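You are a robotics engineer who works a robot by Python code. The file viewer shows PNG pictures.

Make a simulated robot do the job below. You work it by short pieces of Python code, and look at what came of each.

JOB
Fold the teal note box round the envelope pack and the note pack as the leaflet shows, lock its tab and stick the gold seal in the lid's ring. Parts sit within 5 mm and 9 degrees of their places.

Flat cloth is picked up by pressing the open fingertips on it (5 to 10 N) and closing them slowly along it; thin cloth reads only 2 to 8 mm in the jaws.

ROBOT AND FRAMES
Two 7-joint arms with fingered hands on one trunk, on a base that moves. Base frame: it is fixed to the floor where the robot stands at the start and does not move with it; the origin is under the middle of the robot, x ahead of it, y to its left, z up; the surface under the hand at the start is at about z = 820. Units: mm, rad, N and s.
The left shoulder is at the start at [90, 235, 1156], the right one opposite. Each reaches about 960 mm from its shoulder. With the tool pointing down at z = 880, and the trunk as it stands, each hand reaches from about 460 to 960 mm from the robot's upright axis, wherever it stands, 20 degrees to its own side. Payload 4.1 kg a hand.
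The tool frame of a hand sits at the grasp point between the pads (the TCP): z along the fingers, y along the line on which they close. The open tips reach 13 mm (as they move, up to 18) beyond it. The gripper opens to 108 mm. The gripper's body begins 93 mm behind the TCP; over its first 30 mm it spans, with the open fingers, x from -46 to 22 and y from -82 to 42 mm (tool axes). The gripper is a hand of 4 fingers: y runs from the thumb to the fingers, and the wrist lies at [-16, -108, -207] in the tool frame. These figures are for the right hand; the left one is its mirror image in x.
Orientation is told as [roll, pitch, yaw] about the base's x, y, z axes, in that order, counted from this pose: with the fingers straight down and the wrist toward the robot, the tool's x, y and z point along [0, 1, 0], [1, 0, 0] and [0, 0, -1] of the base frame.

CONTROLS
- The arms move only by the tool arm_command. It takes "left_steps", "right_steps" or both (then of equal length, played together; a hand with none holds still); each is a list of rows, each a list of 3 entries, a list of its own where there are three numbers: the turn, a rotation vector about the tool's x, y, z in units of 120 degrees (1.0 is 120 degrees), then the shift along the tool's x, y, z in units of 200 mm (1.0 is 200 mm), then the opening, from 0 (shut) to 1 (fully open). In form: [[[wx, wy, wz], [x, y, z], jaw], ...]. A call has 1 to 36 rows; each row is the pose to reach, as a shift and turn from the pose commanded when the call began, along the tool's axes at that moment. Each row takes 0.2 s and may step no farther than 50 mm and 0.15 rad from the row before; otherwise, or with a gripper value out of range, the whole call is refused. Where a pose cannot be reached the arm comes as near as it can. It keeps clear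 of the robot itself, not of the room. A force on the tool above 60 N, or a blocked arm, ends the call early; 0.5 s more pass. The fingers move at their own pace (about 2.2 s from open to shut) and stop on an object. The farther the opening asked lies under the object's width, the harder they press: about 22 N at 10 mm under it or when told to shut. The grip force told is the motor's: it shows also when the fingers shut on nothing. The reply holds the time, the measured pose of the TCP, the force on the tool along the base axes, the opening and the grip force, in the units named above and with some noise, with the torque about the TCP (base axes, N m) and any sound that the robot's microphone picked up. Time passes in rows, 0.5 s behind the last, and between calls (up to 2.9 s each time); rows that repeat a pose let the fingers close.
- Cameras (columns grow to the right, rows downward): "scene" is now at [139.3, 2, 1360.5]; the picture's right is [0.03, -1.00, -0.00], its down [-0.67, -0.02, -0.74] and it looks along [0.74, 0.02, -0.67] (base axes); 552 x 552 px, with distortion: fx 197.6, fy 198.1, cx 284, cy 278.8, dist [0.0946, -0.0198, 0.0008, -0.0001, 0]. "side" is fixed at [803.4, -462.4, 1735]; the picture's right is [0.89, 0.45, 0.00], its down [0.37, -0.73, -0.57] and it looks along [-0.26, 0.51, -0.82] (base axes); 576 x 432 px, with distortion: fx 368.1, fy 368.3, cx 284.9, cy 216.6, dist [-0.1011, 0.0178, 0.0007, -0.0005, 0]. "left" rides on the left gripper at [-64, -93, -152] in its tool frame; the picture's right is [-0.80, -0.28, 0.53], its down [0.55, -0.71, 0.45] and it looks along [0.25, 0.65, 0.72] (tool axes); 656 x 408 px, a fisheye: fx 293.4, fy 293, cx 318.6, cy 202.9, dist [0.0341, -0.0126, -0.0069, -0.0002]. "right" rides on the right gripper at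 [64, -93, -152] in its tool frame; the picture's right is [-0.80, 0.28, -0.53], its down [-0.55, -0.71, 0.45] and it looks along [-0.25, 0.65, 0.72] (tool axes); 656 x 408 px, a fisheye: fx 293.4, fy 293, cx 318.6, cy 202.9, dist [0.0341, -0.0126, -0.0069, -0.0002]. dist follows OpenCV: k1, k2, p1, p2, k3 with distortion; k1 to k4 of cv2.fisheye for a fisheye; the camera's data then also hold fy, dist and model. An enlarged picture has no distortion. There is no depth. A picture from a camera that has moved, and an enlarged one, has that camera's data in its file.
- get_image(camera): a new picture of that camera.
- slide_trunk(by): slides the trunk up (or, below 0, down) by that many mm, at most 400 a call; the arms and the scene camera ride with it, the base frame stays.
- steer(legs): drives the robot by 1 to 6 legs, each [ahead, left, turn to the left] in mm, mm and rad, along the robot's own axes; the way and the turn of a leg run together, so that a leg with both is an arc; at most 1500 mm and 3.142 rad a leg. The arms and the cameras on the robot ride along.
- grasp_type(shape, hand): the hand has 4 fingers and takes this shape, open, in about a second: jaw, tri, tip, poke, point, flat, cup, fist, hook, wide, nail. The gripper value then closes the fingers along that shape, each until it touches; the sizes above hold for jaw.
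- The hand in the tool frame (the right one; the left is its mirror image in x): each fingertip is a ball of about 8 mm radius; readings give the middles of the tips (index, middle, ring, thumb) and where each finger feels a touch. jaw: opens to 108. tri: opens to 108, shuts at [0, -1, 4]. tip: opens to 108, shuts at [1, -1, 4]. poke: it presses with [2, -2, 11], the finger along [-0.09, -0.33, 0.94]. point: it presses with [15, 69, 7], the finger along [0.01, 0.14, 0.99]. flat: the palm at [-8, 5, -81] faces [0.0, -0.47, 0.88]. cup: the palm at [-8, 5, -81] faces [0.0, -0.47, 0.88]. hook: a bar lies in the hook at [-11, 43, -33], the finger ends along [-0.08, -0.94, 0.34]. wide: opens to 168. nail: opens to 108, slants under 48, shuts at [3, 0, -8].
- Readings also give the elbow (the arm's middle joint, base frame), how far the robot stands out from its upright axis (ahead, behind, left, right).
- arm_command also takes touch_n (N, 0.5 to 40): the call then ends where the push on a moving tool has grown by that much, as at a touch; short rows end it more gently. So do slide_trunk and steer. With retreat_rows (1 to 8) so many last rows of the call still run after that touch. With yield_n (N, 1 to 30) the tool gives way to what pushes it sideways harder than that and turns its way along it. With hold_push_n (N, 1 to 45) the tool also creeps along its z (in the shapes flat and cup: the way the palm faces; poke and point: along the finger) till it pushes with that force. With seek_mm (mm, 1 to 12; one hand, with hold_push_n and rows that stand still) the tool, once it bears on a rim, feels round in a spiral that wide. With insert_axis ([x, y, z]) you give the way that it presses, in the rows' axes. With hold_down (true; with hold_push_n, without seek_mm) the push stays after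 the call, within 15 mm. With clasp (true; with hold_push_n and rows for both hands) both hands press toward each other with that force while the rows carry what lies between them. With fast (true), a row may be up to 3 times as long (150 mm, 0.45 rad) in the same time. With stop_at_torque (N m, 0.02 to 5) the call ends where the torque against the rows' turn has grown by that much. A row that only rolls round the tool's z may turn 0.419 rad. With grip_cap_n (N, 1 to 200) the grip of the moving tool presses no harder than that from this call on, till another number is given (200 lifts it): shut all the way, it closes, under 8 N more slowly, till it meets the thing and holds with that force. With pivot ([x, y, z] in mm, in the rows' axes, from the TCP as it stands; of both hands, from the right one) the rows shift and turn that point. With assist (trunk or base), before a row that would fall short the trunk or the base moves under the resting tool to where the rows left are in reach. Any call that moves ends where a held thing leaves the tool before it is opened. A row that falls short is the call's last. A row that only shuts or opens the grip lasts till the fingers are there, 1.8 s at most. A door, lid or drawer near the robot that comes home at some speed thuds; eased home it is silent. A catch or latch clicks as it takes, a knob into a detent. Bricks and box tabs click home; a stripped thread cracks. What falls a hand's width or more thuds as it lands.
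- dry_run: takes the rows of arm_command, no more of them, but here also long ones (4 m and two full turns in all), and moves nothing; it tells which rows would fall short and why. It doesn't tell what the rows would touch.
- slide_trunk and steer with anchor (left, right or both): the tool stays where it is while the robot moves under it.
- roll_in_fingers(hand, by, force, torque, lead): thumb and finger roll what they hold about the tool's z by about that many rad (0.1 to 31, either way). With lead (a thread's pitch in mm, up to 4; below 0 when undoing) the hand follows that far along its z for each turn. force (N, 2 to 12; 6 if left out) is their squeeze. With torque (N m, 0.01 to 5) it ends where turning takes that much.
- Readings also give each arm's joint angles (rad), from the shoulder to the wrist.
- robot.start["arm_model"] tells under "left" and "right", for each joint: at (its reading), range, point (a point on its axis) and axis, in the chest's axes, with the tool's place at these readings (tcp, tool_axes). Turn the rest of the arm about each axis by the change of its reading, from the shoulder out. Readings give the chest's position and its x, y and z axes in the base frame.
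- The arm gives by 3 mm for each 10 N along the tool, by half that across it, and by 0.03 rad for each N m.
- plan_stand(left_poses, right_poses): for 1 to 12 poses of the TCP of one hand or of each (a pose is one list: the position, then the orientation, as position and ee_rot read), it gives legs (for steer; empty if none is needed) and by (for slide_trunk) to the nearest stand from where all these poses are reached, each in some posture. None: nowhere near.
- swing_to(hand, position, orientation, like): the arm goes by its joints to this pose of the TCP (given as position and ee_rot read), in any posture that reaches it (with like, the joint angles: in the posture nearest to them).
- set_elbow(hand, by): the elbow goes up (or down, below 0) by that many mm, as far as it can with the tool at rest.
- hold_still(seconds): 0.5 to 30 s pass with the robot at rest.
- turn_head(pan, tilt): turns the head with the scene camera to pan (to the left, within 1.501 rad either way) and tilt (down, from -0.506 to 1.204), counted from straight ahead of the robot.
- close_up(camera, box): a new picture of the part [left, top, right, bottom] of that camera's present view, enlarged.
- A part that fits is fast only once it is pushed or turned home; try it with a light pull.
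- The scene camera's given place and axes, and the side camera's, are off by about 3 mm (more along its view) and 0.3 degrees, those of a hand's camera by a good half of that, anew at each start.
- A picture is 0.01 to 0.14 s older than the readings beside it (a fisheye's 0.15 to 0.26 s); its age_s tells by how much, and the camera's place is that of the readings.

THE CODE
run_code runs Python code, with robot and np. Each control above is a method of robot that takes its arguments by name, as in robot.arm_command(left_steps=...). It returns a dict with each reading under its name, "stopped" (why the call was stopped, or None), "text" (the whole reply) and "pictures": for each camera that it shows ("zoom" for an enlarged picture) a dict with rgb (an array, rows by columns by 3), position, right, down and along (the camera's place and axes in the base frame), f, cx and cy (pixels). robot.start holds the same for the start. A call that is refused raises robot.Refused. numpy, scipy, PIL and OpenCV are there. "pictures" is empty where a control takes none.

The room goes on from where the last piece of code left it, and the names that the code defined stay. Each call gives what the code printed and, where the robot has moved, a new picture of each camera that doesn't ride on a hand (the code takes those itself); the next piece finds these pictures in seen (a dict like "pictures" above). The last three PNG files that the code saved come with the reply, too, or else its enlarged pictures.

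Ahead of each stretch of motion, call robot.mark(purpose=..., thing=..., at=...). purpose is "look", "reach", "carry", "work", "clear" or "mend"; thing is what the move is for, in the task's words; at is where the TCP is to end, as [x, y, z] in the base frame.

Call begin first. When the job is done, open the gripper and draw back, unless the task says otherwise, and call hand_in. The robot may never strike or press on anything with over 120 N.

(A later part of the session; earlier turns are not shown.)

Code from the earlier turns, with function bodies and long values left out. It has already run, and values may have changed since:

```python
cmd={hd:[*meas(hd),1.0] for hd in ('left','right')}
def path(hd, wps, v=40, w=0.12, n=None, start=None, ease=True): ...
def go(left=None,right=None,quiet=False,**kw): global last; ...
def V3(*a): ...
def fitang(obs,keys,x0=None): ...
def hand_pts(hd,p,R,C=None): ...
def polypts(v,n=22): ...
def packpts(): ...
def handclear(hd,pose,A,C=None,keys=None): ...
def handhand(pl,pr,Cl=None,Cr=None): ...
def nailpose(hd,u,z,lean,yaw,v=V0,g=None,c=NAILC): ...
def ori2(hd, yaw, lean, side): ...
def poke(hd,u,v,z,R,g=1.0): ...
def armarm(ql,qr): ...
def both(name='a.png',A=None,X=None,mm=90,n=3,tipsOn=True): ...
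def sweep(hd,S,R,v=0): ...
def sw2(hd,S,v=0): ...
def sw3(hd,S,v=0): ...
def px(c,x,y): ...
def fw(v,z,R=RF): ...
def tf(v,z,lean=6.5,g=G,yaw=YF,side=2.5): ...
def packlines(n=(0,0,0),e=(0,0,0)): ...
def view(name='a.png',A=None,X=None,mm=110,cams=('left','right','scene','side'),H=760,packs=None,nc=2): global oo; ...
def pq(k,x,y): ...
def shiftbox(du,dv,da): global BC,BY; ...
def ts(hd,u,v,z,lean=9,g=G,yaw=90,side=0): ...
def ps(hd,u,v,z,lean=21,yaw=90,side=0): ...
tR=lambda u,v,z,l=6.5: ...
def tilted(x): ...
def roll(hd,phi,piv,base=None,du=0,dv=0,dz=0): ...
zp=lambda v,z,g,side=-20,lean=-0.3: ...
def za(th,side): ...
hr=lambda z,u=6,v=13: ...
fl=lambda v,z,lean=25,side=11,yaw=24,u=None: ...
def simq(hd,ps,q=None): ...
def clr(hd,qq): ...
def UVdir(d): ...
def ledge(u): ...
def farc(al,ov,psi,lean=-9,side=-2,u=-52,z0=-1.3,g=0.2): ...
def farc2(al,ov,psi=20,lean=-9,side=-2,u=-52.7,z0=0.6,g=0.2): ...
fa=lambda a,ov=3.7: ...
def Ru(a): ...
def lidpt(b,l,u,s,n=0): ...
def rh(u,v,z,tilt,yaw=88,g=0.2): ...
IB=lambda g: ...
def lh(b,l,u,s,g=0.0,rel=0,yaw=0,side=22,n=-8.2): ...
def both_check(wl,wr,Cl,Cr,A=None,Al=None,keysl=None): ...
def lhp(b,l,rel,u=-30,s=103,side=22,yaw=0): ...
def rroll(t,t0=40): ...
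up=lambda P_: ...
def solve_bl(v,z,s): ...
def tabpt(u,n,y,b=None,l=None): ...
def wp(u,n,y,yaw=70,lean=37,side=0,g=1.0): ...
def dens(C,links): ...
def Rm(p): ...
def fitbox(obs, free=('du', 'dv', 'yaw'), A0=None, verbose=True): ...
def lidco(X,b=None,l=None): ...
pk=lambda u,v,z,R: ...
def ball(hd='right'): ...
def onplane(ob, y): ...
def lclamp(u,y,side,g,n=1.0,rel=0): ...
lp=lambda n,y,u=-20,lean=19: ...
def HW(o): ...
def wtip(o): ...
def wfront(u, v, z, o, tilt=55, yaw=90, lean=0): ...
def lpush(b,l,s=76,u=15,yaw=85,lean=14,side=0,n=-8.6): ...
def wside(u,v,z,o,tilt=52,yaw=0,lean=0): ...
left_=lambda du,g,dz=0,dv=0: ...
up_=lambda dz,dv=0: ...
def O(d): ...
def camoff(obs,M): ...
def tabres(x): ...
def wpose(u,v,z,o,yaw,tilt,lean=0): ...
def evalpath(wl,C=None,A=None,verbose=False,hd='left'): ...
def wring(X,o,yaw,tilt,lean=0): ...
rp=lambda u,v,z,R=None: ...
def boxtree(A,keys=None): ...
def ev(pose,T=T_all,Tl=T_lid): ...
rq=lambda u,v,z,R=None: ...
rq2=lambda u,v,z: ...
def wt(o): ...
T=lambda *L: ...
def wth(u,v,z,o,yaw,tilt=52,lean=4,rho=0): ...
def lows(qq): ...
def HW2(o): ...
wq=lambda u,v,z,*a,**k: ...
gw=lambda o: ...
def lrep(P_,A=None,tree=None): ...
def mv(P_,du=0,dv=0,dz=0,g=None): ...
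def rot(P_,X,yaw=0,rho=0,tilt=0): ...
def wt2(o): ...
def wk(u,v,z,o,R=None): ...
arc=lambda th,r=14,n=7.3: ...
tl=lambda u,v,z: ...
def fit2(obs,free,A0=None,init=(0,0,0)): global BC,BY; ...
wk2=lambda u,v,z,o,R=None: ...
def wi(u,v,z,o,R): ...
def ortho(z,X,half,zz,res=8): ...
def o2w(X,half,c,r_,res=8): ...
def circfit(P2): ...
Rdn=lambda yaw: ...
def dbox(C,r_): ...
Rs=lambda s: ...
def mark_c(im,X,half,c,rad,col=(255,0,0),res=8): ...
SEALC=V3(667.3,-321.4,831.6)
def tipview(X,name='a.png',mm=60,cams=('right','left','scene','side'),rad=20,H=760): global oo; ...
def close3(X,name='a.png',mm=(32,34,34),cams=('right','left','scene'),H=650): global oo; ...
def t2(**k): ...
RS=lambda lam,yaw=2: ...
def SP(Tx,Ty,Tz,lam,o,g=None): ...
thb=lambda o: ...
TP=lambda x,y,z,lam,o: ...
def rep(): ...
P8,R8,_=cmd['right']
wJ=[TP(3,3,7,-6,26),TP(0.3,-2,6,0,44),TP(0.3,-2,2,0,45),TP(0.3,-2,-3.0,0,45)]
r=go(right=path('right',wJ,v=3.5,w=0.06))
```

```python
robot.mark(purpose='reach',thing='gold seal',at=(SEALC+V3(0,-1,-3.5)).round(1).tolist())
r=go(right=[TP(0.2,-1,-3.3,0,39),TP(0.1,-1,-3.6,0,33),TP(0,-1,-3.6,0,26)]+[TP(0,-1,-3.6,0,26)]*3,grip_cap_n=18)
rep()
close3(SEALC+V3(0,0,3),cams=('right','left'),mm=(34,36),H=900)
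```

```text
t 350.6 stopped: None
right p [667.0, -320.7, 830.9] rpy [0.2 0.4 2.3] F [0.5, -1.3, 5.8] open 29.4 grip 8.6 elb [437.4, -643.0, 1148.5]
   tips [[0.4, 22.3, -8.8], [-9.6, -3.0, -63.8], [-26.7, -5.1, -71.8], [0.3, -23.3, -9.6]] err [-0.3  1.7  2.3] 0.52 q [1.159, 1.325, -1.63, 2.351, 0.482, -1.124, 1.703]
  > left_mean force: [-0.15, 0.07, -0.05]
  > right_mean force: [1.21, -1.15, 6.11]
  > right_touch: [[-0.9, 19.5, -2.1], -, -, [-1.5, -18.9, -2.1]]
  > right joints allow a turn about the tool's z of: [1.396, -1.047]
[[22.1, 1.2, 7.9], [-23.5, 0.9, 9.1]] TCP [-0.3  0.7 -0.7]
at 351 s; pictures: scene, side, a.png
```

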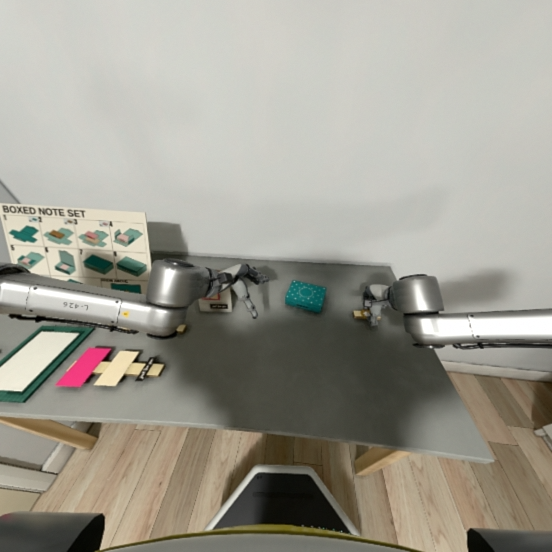

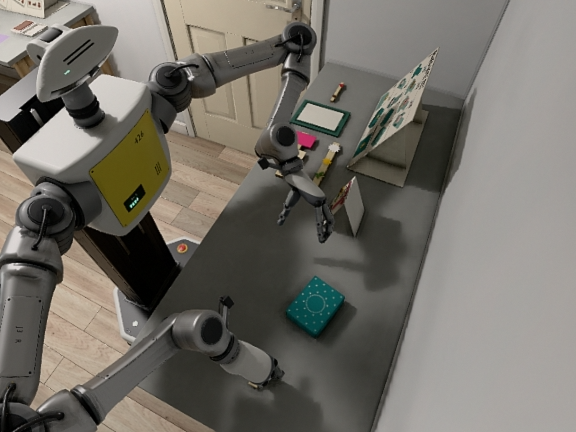

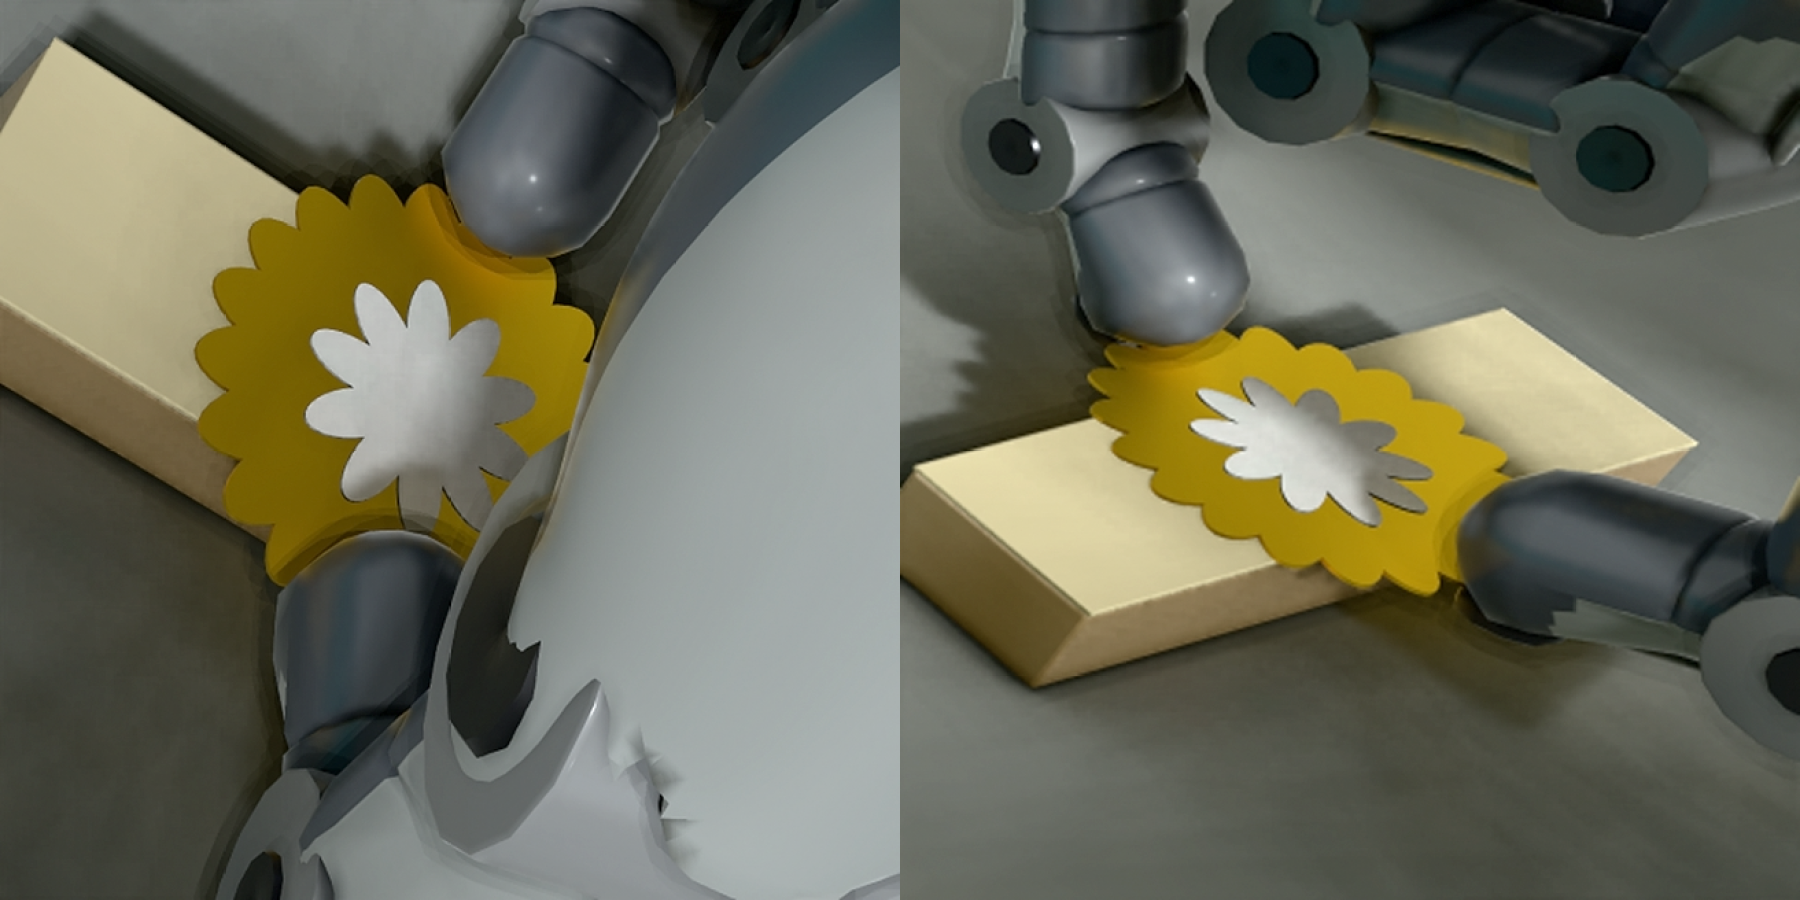

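```python
robot.mark(purpose='work',thing='gold seal',at=(SEALC+V3(0,3,-3)).round(1).tolist())
r=go(right=[TP(0,-1,-3.4,0,21)]*2+[TP(0,y,-3.4,0,21) for y in (0.3,1.6,3)]+[TP(0,3,-3.4,0,21)]*2,grip_cap_n=200)
rep()
close3(SEALC+V3(0,0,3),cams=('right','left'),mm=(34,36),H=900)
```

```text
t 352.5 stopped: None
right p [667.0, -320.7, 831.0] rpy [0.1 0.2 2.1] F [1.8, -9.1, 7.1] open 28.6 grip 16.7 elb [432.3, -640.7, 1149.3]
   tips [[1.6, 22.5, -8.1], [-9.6, -3.0, -63.8], [-26.7, -5.1, -71.8], [0.3, -23.3, -9.6]] err [-0.2 -2.3  2.2] 0.26 q [1.161, 1.319, -1.628, 2.353, 0.483, -1.131, 1.707]
  > left_mean force: [-0.18, 0.23, 0.0]
  > right_mean force: [1.36, -8.95, 7.65]
  > right_touch: [[-1.0, 20.3, -2.3], -, -, [-2.2, -19.4, -0.8]]
  > right joints allow a turn about the tool's z of: [1.396, -1.047]
[[22.3, 2.3, 7.4], [-23.5, 1.0, 9.1]] TCP [-0.3  0.7 -0.6]
at 352 s; pictures: scene, side, a.png
```

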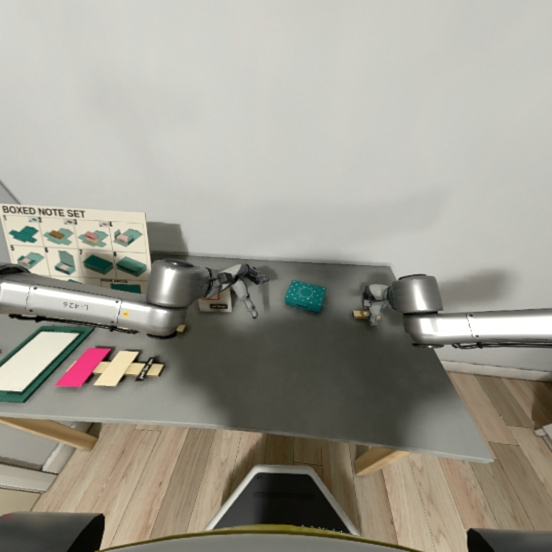

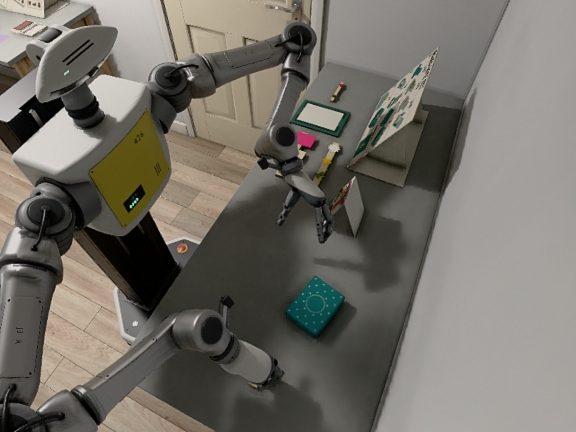

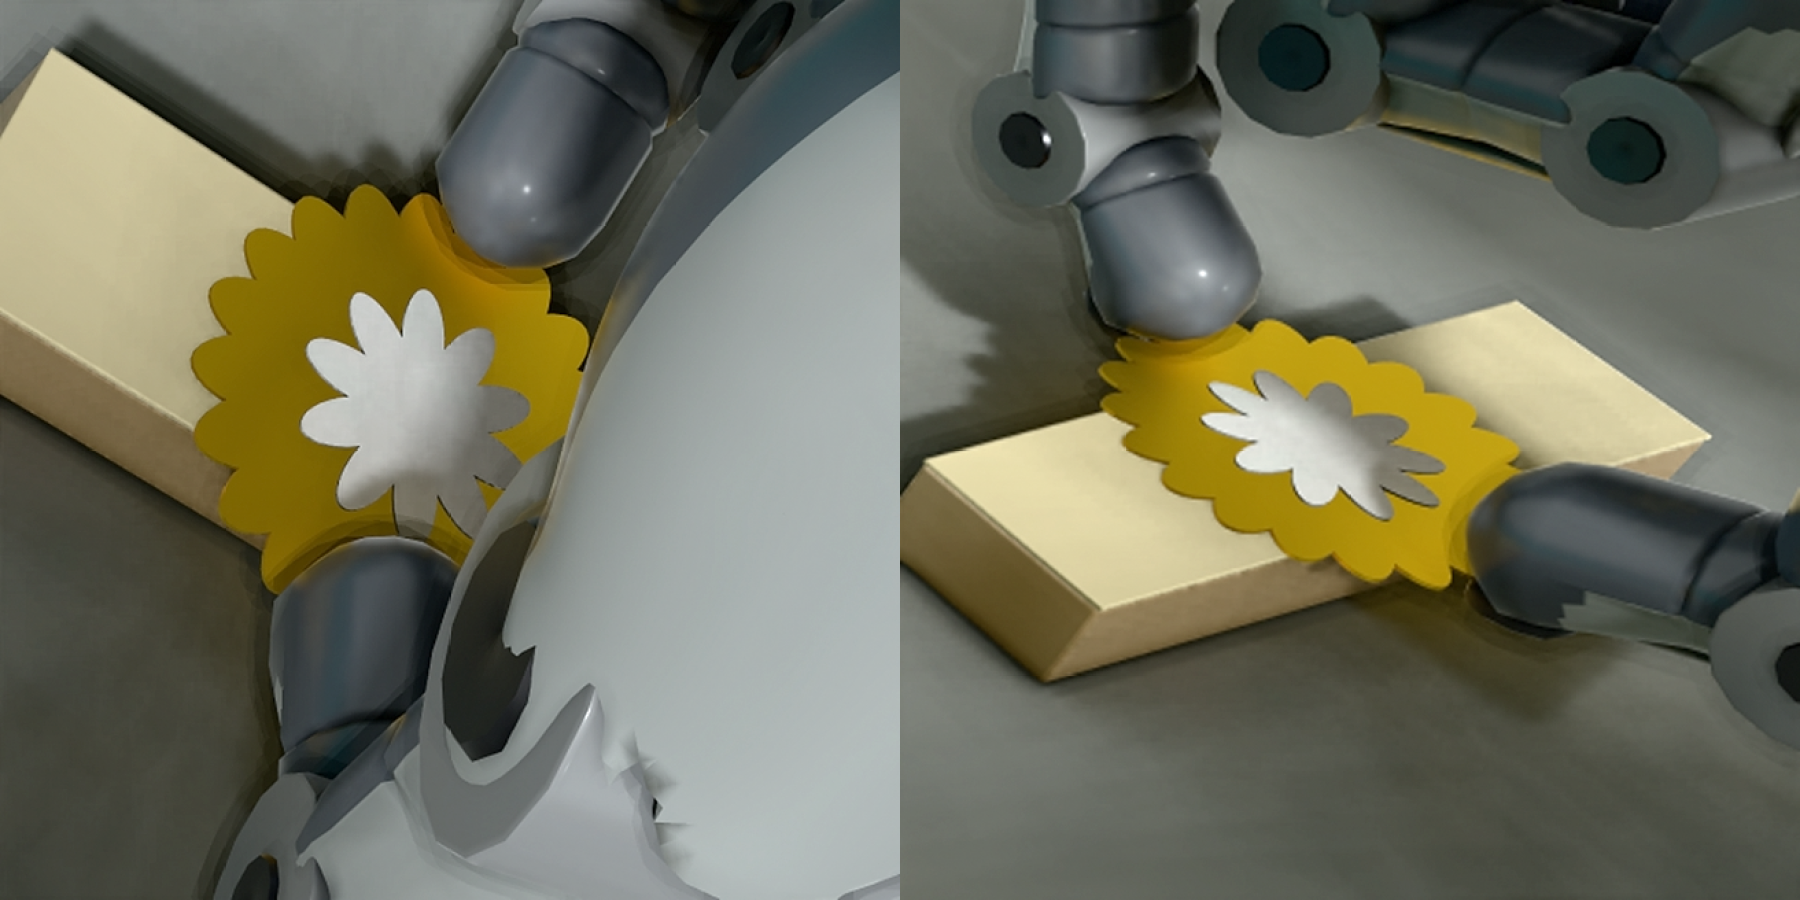

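```python
robot.mark(purpose='work',thing='gold seal',at=(SEALC+V3(0,0.5,7)).round(1).tolist())
r=go(right=[TP(0,1.5,-2,0,21),TP(0,0.5,0,0,21),TP(0,0.3,2,0,21),TP(0,0.3,4,0,21),TP(0,0.3,6.5,0,21)])
rep()
close3(SEALC+V3(0,0,5),cams=('right','left'),mm=(34,36),H=900)
```

```text
t 354.0 stopped: None
right p [667.6, -321.0, 837.7] rpy [-0.1  0.5  2. ] F [1.0, -3.6, 0.5] open 23.5 grip 7.9 elb [436.9, -645.4, 1154.9]
   tips [[2.1, 20.3, -6.3], [-9.6, -3.0, -63.8], [-26.7, -5.1, -71.8], [0.0, -21.1, -9.8]] err [ 0.3  0.1 -1. ] 0.53 q [1.175, 1.33, -1.621, 2.363, 0.508, -1.138, 1.695]
  > right_touch: [[-1.1, 17.0, -0.3], -, -, [-1.4, -16.5, -0.6]]
  > right joints allow a turn about the tool's z of: [1.396, -0.873]
[[20.7, 2.5, 12.2], [-20.7, 0.4, 16.1]] TCP [0.3 0.4 6.1]
at 354 s; pictures: scene, side, a.png
```

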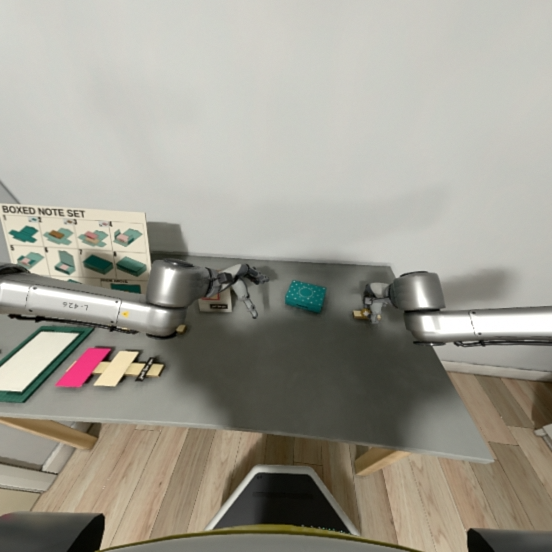

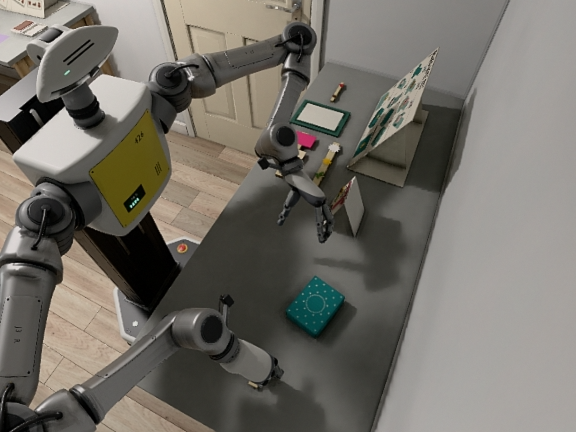

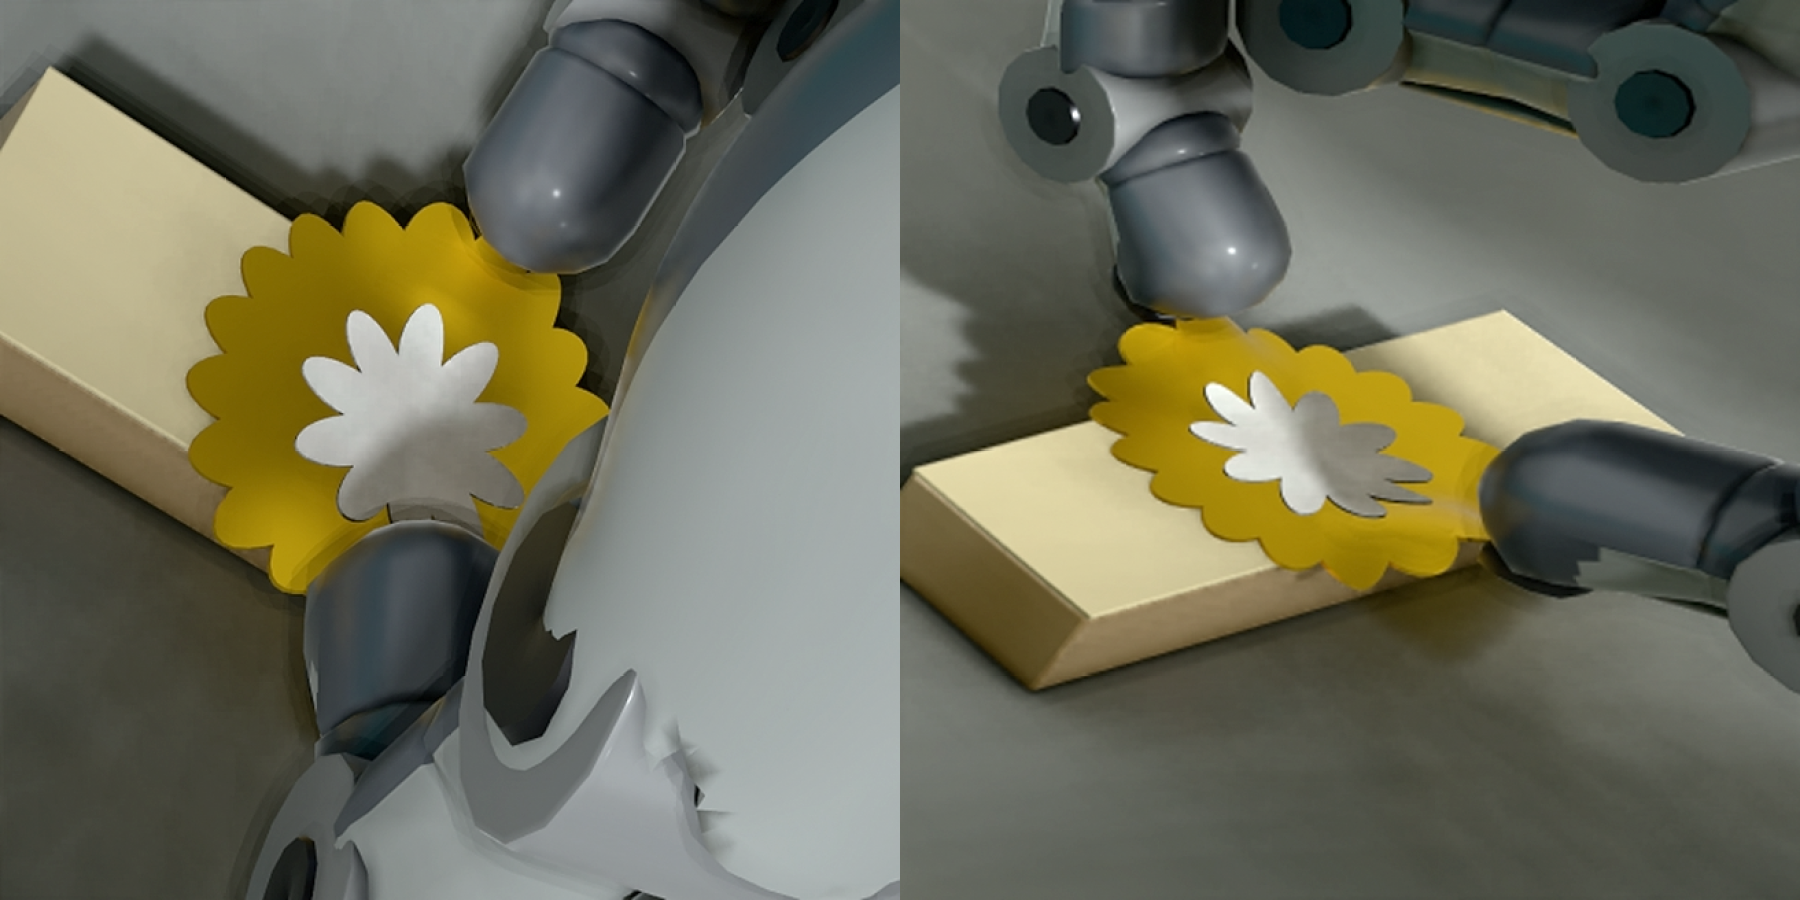

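```python
ERR=V3(-0.3,0,-1.0)
robot.mark(purpose='mend',thing='gold seal',at=(SEALC+V3(-4.5,-13.5,3.5)).round(1).tolist())
r=go(right=[TP(0.3,0.3,6.3,0,30),TP(0.2,-1,6.5,-2,36)],quiet=True); print(r['stopped'])
wG=[TP(-0.5,-7,6.5,-8,41),TP(-1.5,-13,3.5,-15,43),TP(-2,-13.3,-2.3,-15,42)]
r=go(right=path('right',wG,v=4,w=0.07)); rep()
if not r['stopped']:
    wH=[TP(-5.9,-13.4,-2.8,-15,38),TP(-5.8,-13.6,0.2,-15,32),TP(-4.6,-13.8,3.5,-15,26)]
    r=go(right=path('right',wH,n=7,ease=False)); rep()
close3(SEALC+V3(4,-5,4),cams=('right','left','scene'),mm=(34,36,36),H=650)
```

```text
None
t 357.8 stopped: None
right p [665.4, -334.9, 830.2] rpy [-0.2 15.6  1.8] F [-1.0, 0.7, 0.2] open 42.6 grip 0.0 elb [446.1, -631.6, 1176.6]
   tips [[0.8, 28.4, -7.6], [-10.1, -4.3, -50.5], [-27.0, -6.9, -58.7], [-1.3, -29.9, -9.6]] err [-0.7 -0.1 -0.1] 0.62 q [1.283, 1.312, -1.62, 2.253, 0.951, -1.087, 1.47]
  > right joints allow a turn about the tool's z of: [1.745, -4.014]
[[27.0, -12.7, -1.7], [-28.6, -14.6, 15.9]] TCP [ -2.4 -13.4  -1.4]
t 359.8 stopped: None
right p [662.2, -335.2, 835.4] rpy [-0.2 15.5  1.8] F [-0.1, -0.1, 0.5] open 26.7 grip 0.0 elb [446.0, -628.8, 1176.3]
   tips [[2.1, 21.0, -6.2], [-8.3, -4.0, -50.8], [-26.6, -8.6, -60.4], [0.0, -20.8, -9.0]] err [-1.3  0.2 -0.7] 0.51 q [1.288, 1.325, -1.613, 2.265, 0.96, -1.094, 1.468]
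  > right joints allow a turn about the tool's z of: [1.745, -4.014]
[[16.3, -11.6, 4.2], [-23.2, -13.5, 18.0]] TCP [ -5.6 -13.6   3.8]
at 360 s; pictures: scene, side, a.png
```

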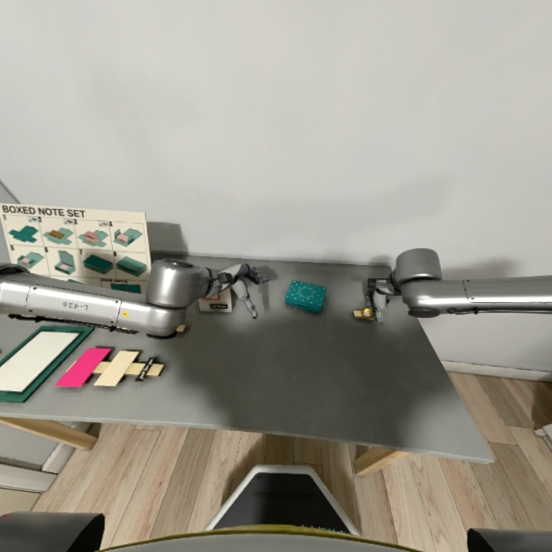

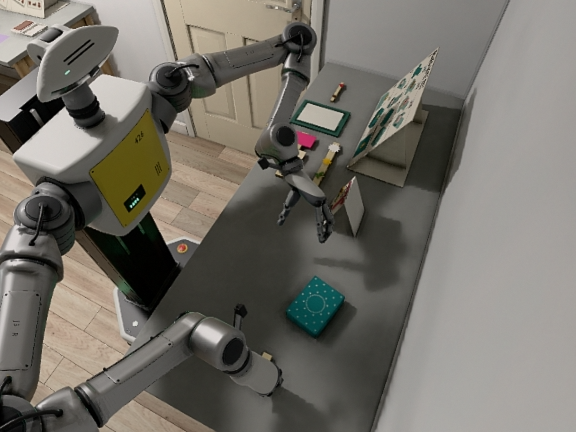

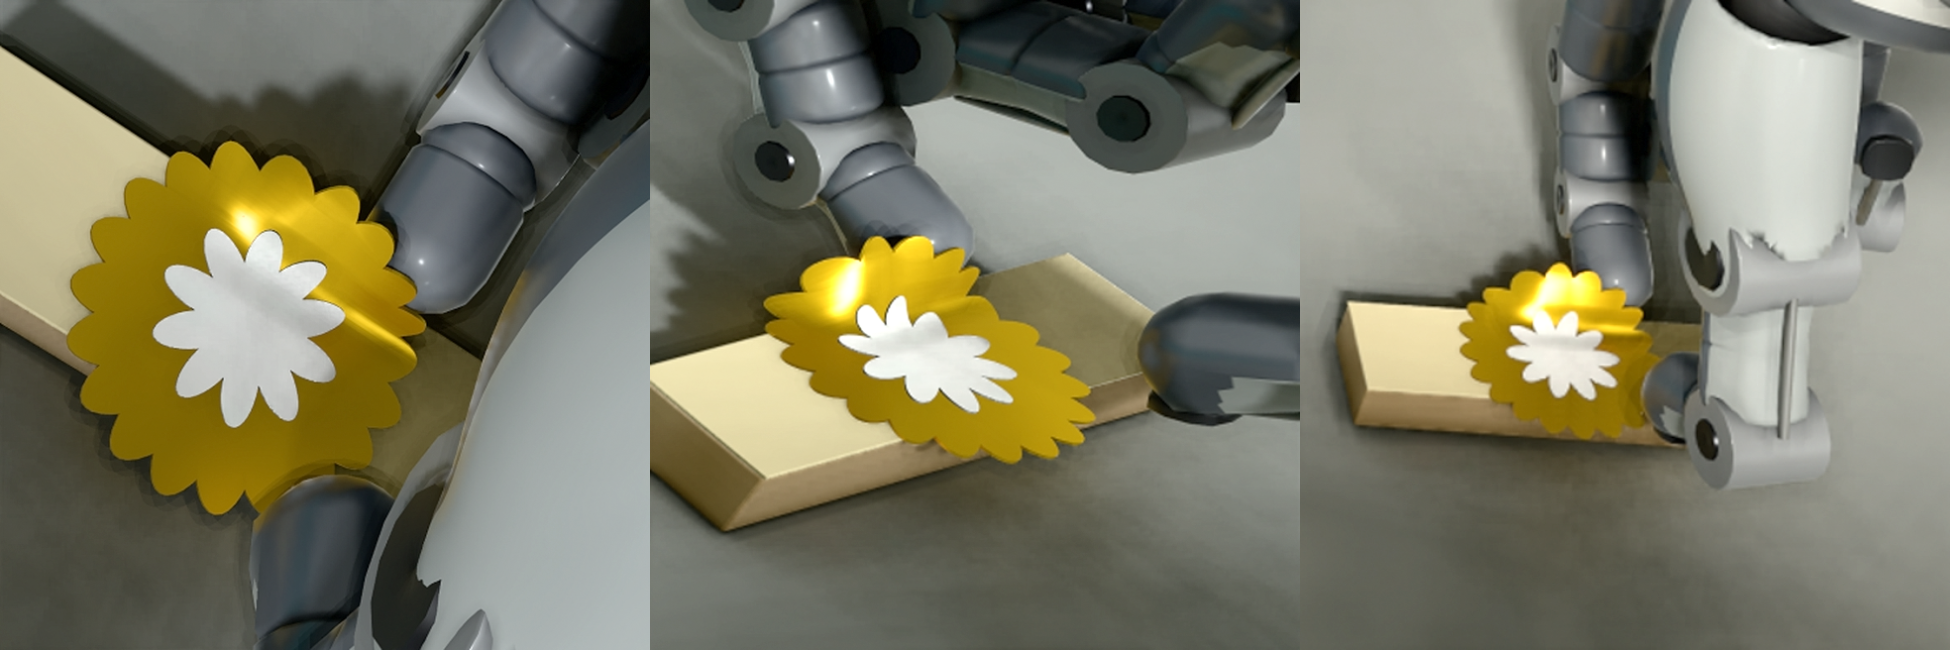

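```python
ERR=V3(-0.6,0.2,-0.6)
wI=[TP(-1.0,-14.2,3.8,-15,16),TP(3.2,-14.4,2.2,-13,6),TP(6.0,-14.5,0.7,-12,0)]
robot.mark(purpose='reach',thing='gold seal',at=wI[-1][0].round(1).tolist())
pp=path('right',wI,n=7,ease=False)
r=go(right=pp+[pp[-1]]*2,grip_cap_n=200); rep()
if not r['stopped']:
    P8,R8,_=cmd['right']
    robot.mark(purpose='work',thing='gold seal',at=(P8+V3(0,0.5,3.5)).round(1).tolist())
    r=go(right=[(P8+V3(0,dz/6,dz),R8,0) for dz in (1.2,2.4,3.5)]+[(P8+V3(0,0.6,3.5),R8,0)]*2); rep()
close3(SEALC+V3(4,-5,4),cams=('right','left','scene'),mm=(30,32,34),H=650)
```

```text
t 362.1 stopped: None
right p [673.7, -336.4, 833.1] rpy [-0.1 12.4  1.8] F [0.8, -1.4, 4.4] open 0.9 grip 19.8 elb [445.1, -632.5, 1170.2]
   tips [[3.5, 5.8, -8.7], [-8.8, -3.3, -60.6], [-26.8, -6.1, -69.1], [3.5, -6.2, -9.7]] err [-0.7 -0.5  0.2] 0.44 q [1.264, 1.321, -1.607, 2.258, 0.88, -1.084, 1.496]
  > left_mean force: [-0.26, 0.04, 0.22]
  > right_mean force: [1.13, -1.63, 3.53]
  > right_touch: [[1.2, 0.4, -5.1], -, -, [0.7, -0.5, -6.6]]
  > right joints allow a turn about the tool's z of: [1.745, -4.014]
[[13.4, -11.7, 8.7], [1.9, -11.7, 12.3]] TCP [  5.9 -15.2   1.5]
t 363.6 stopped: None
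right p [674.0, -334.6, 834.3] rpy [-0.1 12.7  1.8] F [0.0, -2.4, 0.1] open 0.0 grip 22.0 elb [446.1, -633.1, 1175.4]
   tips [[3.6, 6.6, -9.1], [-9.3, -2.4, -63.0], [-26.7, -5.3, -71.7], [3.0, -5.4, -10.0]] err [-0.4  0.7 -2.1] 0.69 q [1.267, 1.321, -1.606, 2.26, 0.887, -1.086, 1.494]
  > left_mean force: [0.09, -0.08, 0.12]
  > right_mean force: [0.3, -1.68, -0.95]
  > right_touch: [[0.6, 0.6, -5.2], -, -, [0.5, 0.7, -3.5]]
  > right joints allow a turn about the tool's z of: [1.745, -4.014]
[[14.7, -9.8, 10.1], [3.2, -10.4, 13.6]] TCP [  6.2 -13.4   2.7]
at 364 s; pictures: scene, side, a.png
```

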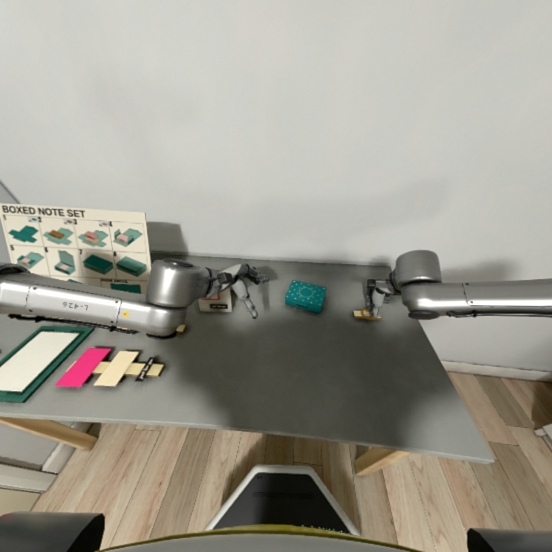

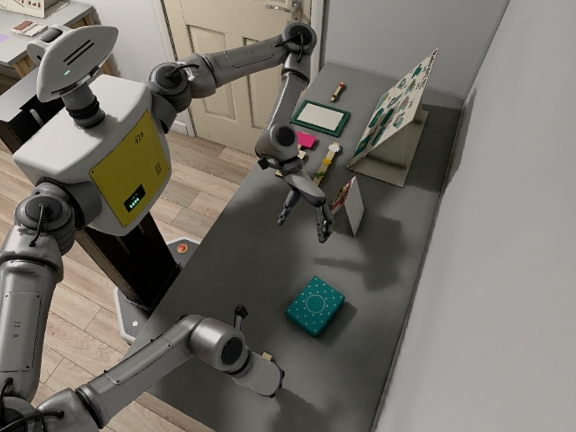

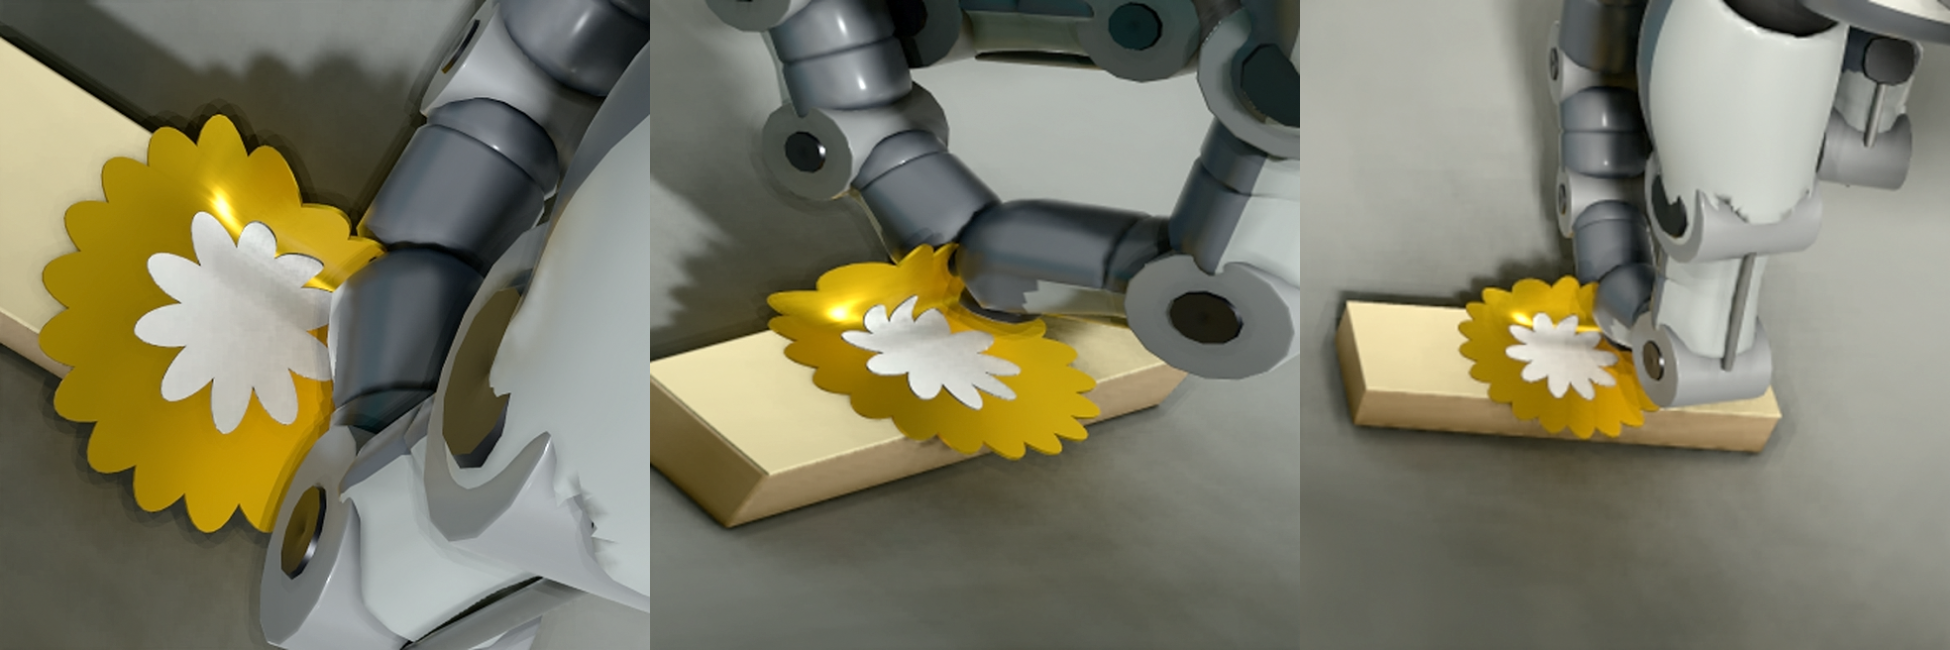

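```python
close3(SEALC+V3(2,-12,4),cams=('left','scene'),mm=(20,22),H=950)
```

```text
at 364 s; pictures: a.png
```

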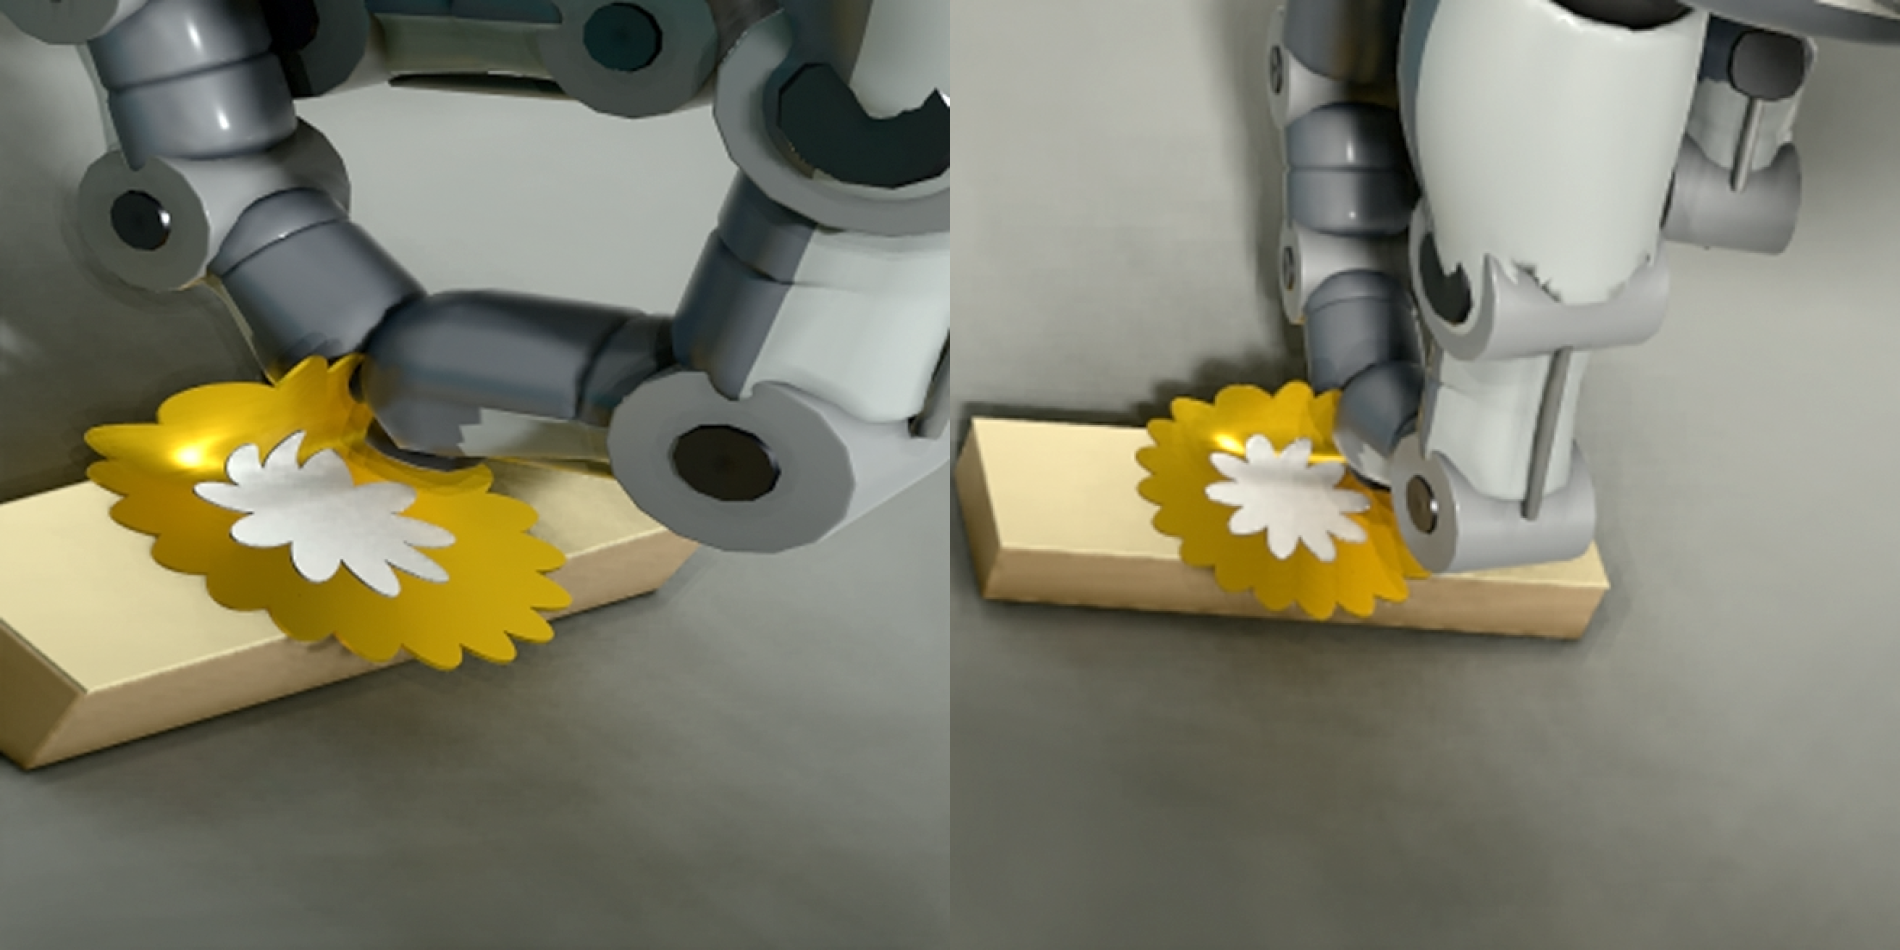

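```python
robot.mark(purpose='work',thing='gold seal',at=(P8+V3(0,2,6.5)).round(1).tolist())
r=go(right=[(P8+V3(0,dy,dz),R8,0) for dy,dz in ((1,4.5),(1.5,5.5),(2,6.5))]+[(P8+V3(0,2,6.5),R8,0)]*2); rep()
close3(SEALC+V3(2,-12,4),cams=('left','scene'),mm=(20,22),H=950)
```

```text
t 365.8 stopped: None
right p [674.5, -333.7, 838.8] rpy [-0.1 12.5  1.8] F [0.9, -1.1, 0.9] open 0.0 grip 21.8 elb [447.1, -628.5, 1177.6]
   tips [[3.1, 6.4, -7.8], [-9.3, -2.4, -63.0], [-26.7, -5.3, -71.7], [3.3, -5.4, -9.1]] err [ 0.1  0.2 -0.6] 0.58 q [1.299, 1.325, -1.63, 2.264, 0.897, -1.079, 1.501]
  > left_mean force: [-0.11, 0.07, 0.13]
  > right_mean force: [0.93, -0.52, 0.57]
  > right_touch: [[-1.3, 0.7, -2.2], -, -, [0.1, 0.1, -1.9]]
  > right joints allow a turn about the tool's z of: [1.745, -4.014]
[[14.7, -9.5, 13.4], [3.5, -9.2, 17.2]] TCP [  6.8 -12.5   7.2]
at 366 s; pictures: scene, side, a.png
```

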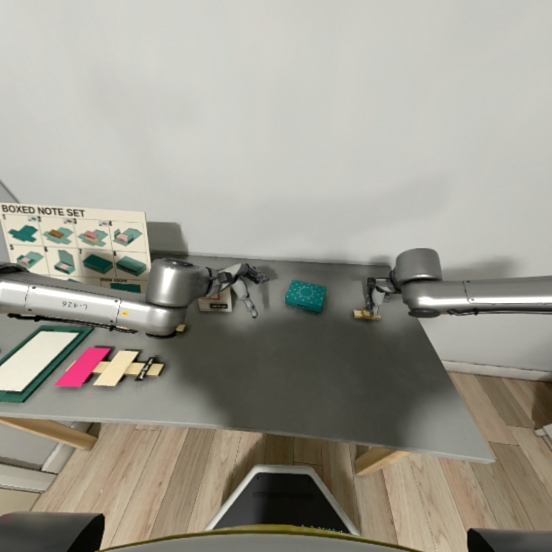

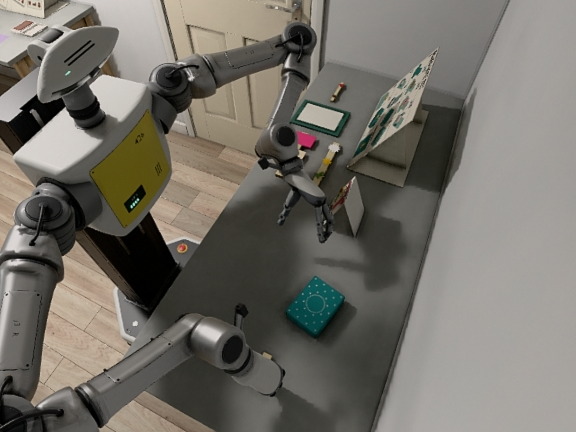

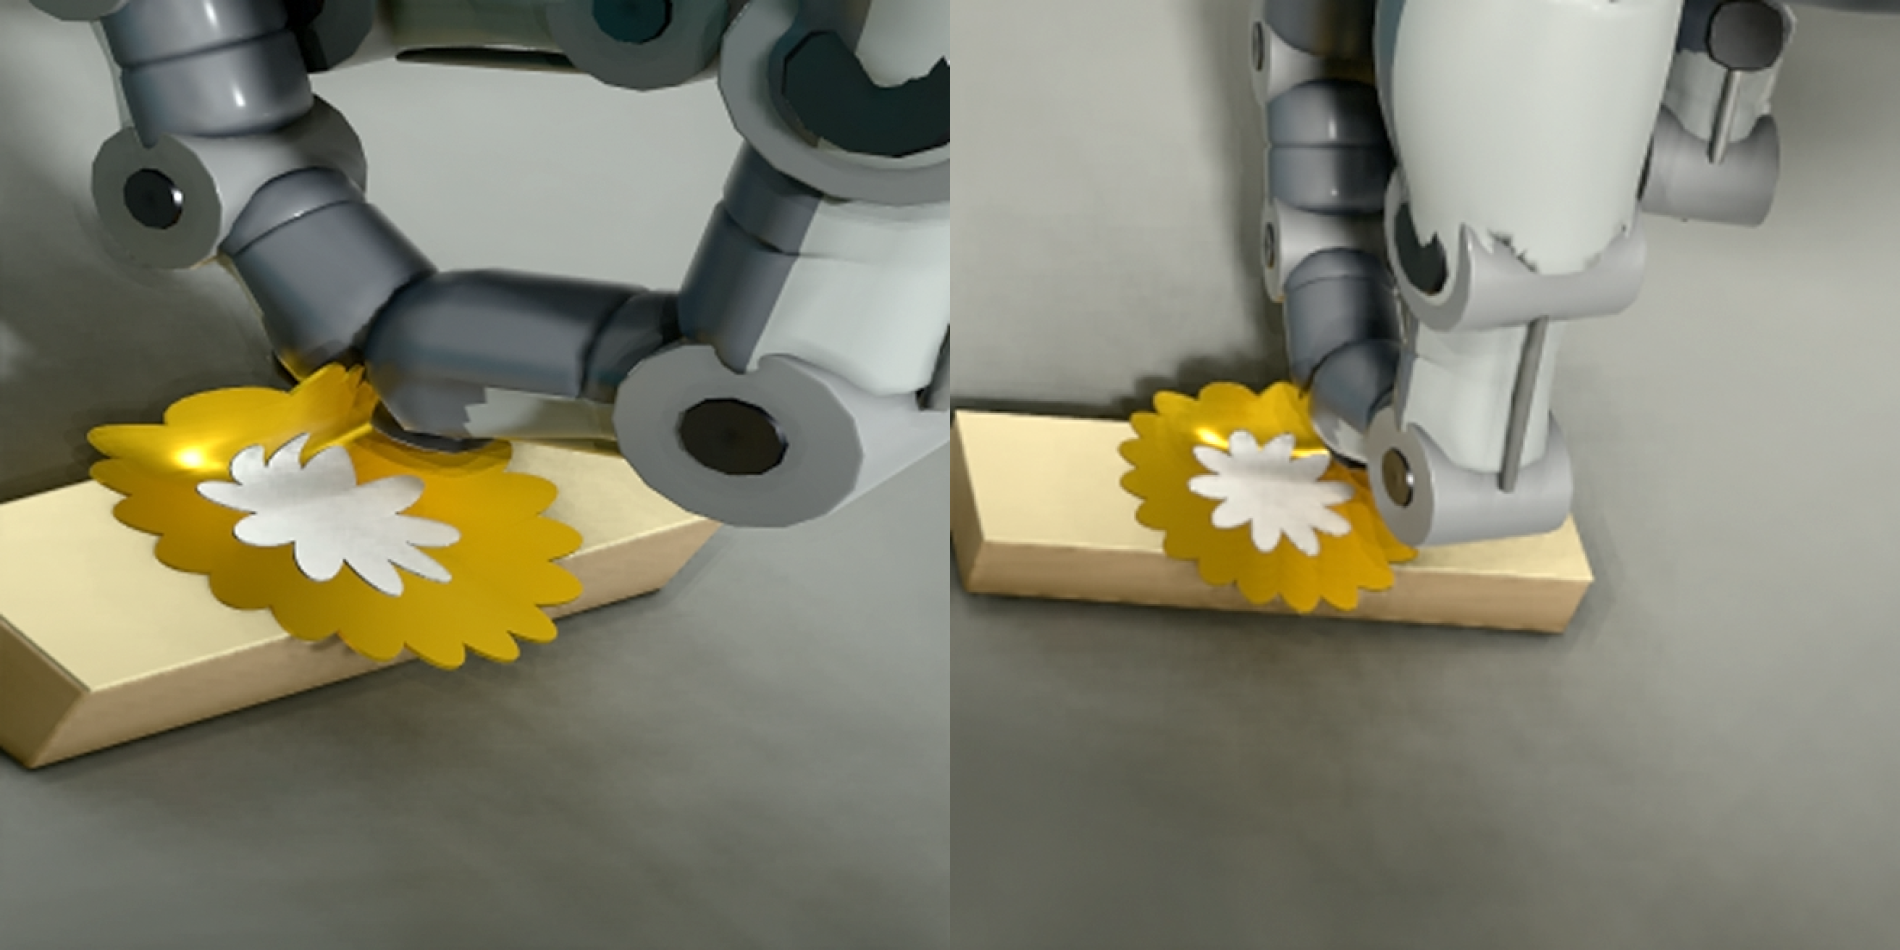

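```python
robot.mark(purpose='work',thing='gold seal',at=(P8+V3(0,7,11)).round(1).tolist())
r=go(right=[(P8+V3(0,dy,dz),R8,0) for dy,dz in ((3.5,7.4),(5,8.4),(6.2,9.6),(7,11))]+[(P8+V3(0,7,11),R8,0)]*2); rep()
close3(SEALC+V3(2,-5,6),cams=('right','left','scene'),mm=(28,26,28),H=650)
```

```text
t 367.5 stopped: None
right p [672.8, -328.4, 842.7] rpy [-0.1 12.7  1.8] F [-0.1, -1.1, 1.1] open 0.0 grip 21.6 elb [446.4, -629.8, 1179.1]
   tips [[3.6, 5.9, -8.3], [-9.3, -2.4, -63.0], [-26.7, -5.3, -71.7], [2.5, -3.7, -8.5]] err [-1.6  0.5 -1.2] 0.69 q [1.307, 1.318, -1.625, 2.271, 0.906, -1.093, 1.506]
  > left_mean force: [-0.34, -0.14, -0.07]
  > right_mean force: [0.5, -1.46, 0.85]
  > right_touch: [[2.7, 2.1, -2.4], -, -, [2.3, 0.9, -1.4]]
  > right joints allow a turn about the tool's z of: [1.745, -4.014]
[[12.8, -3.6, 17.9], [3.5, -4.7, 20.2]] TCP [ 5.3 -7.2 11.1]
at 368 s; pictures: scene, side, a.png
```

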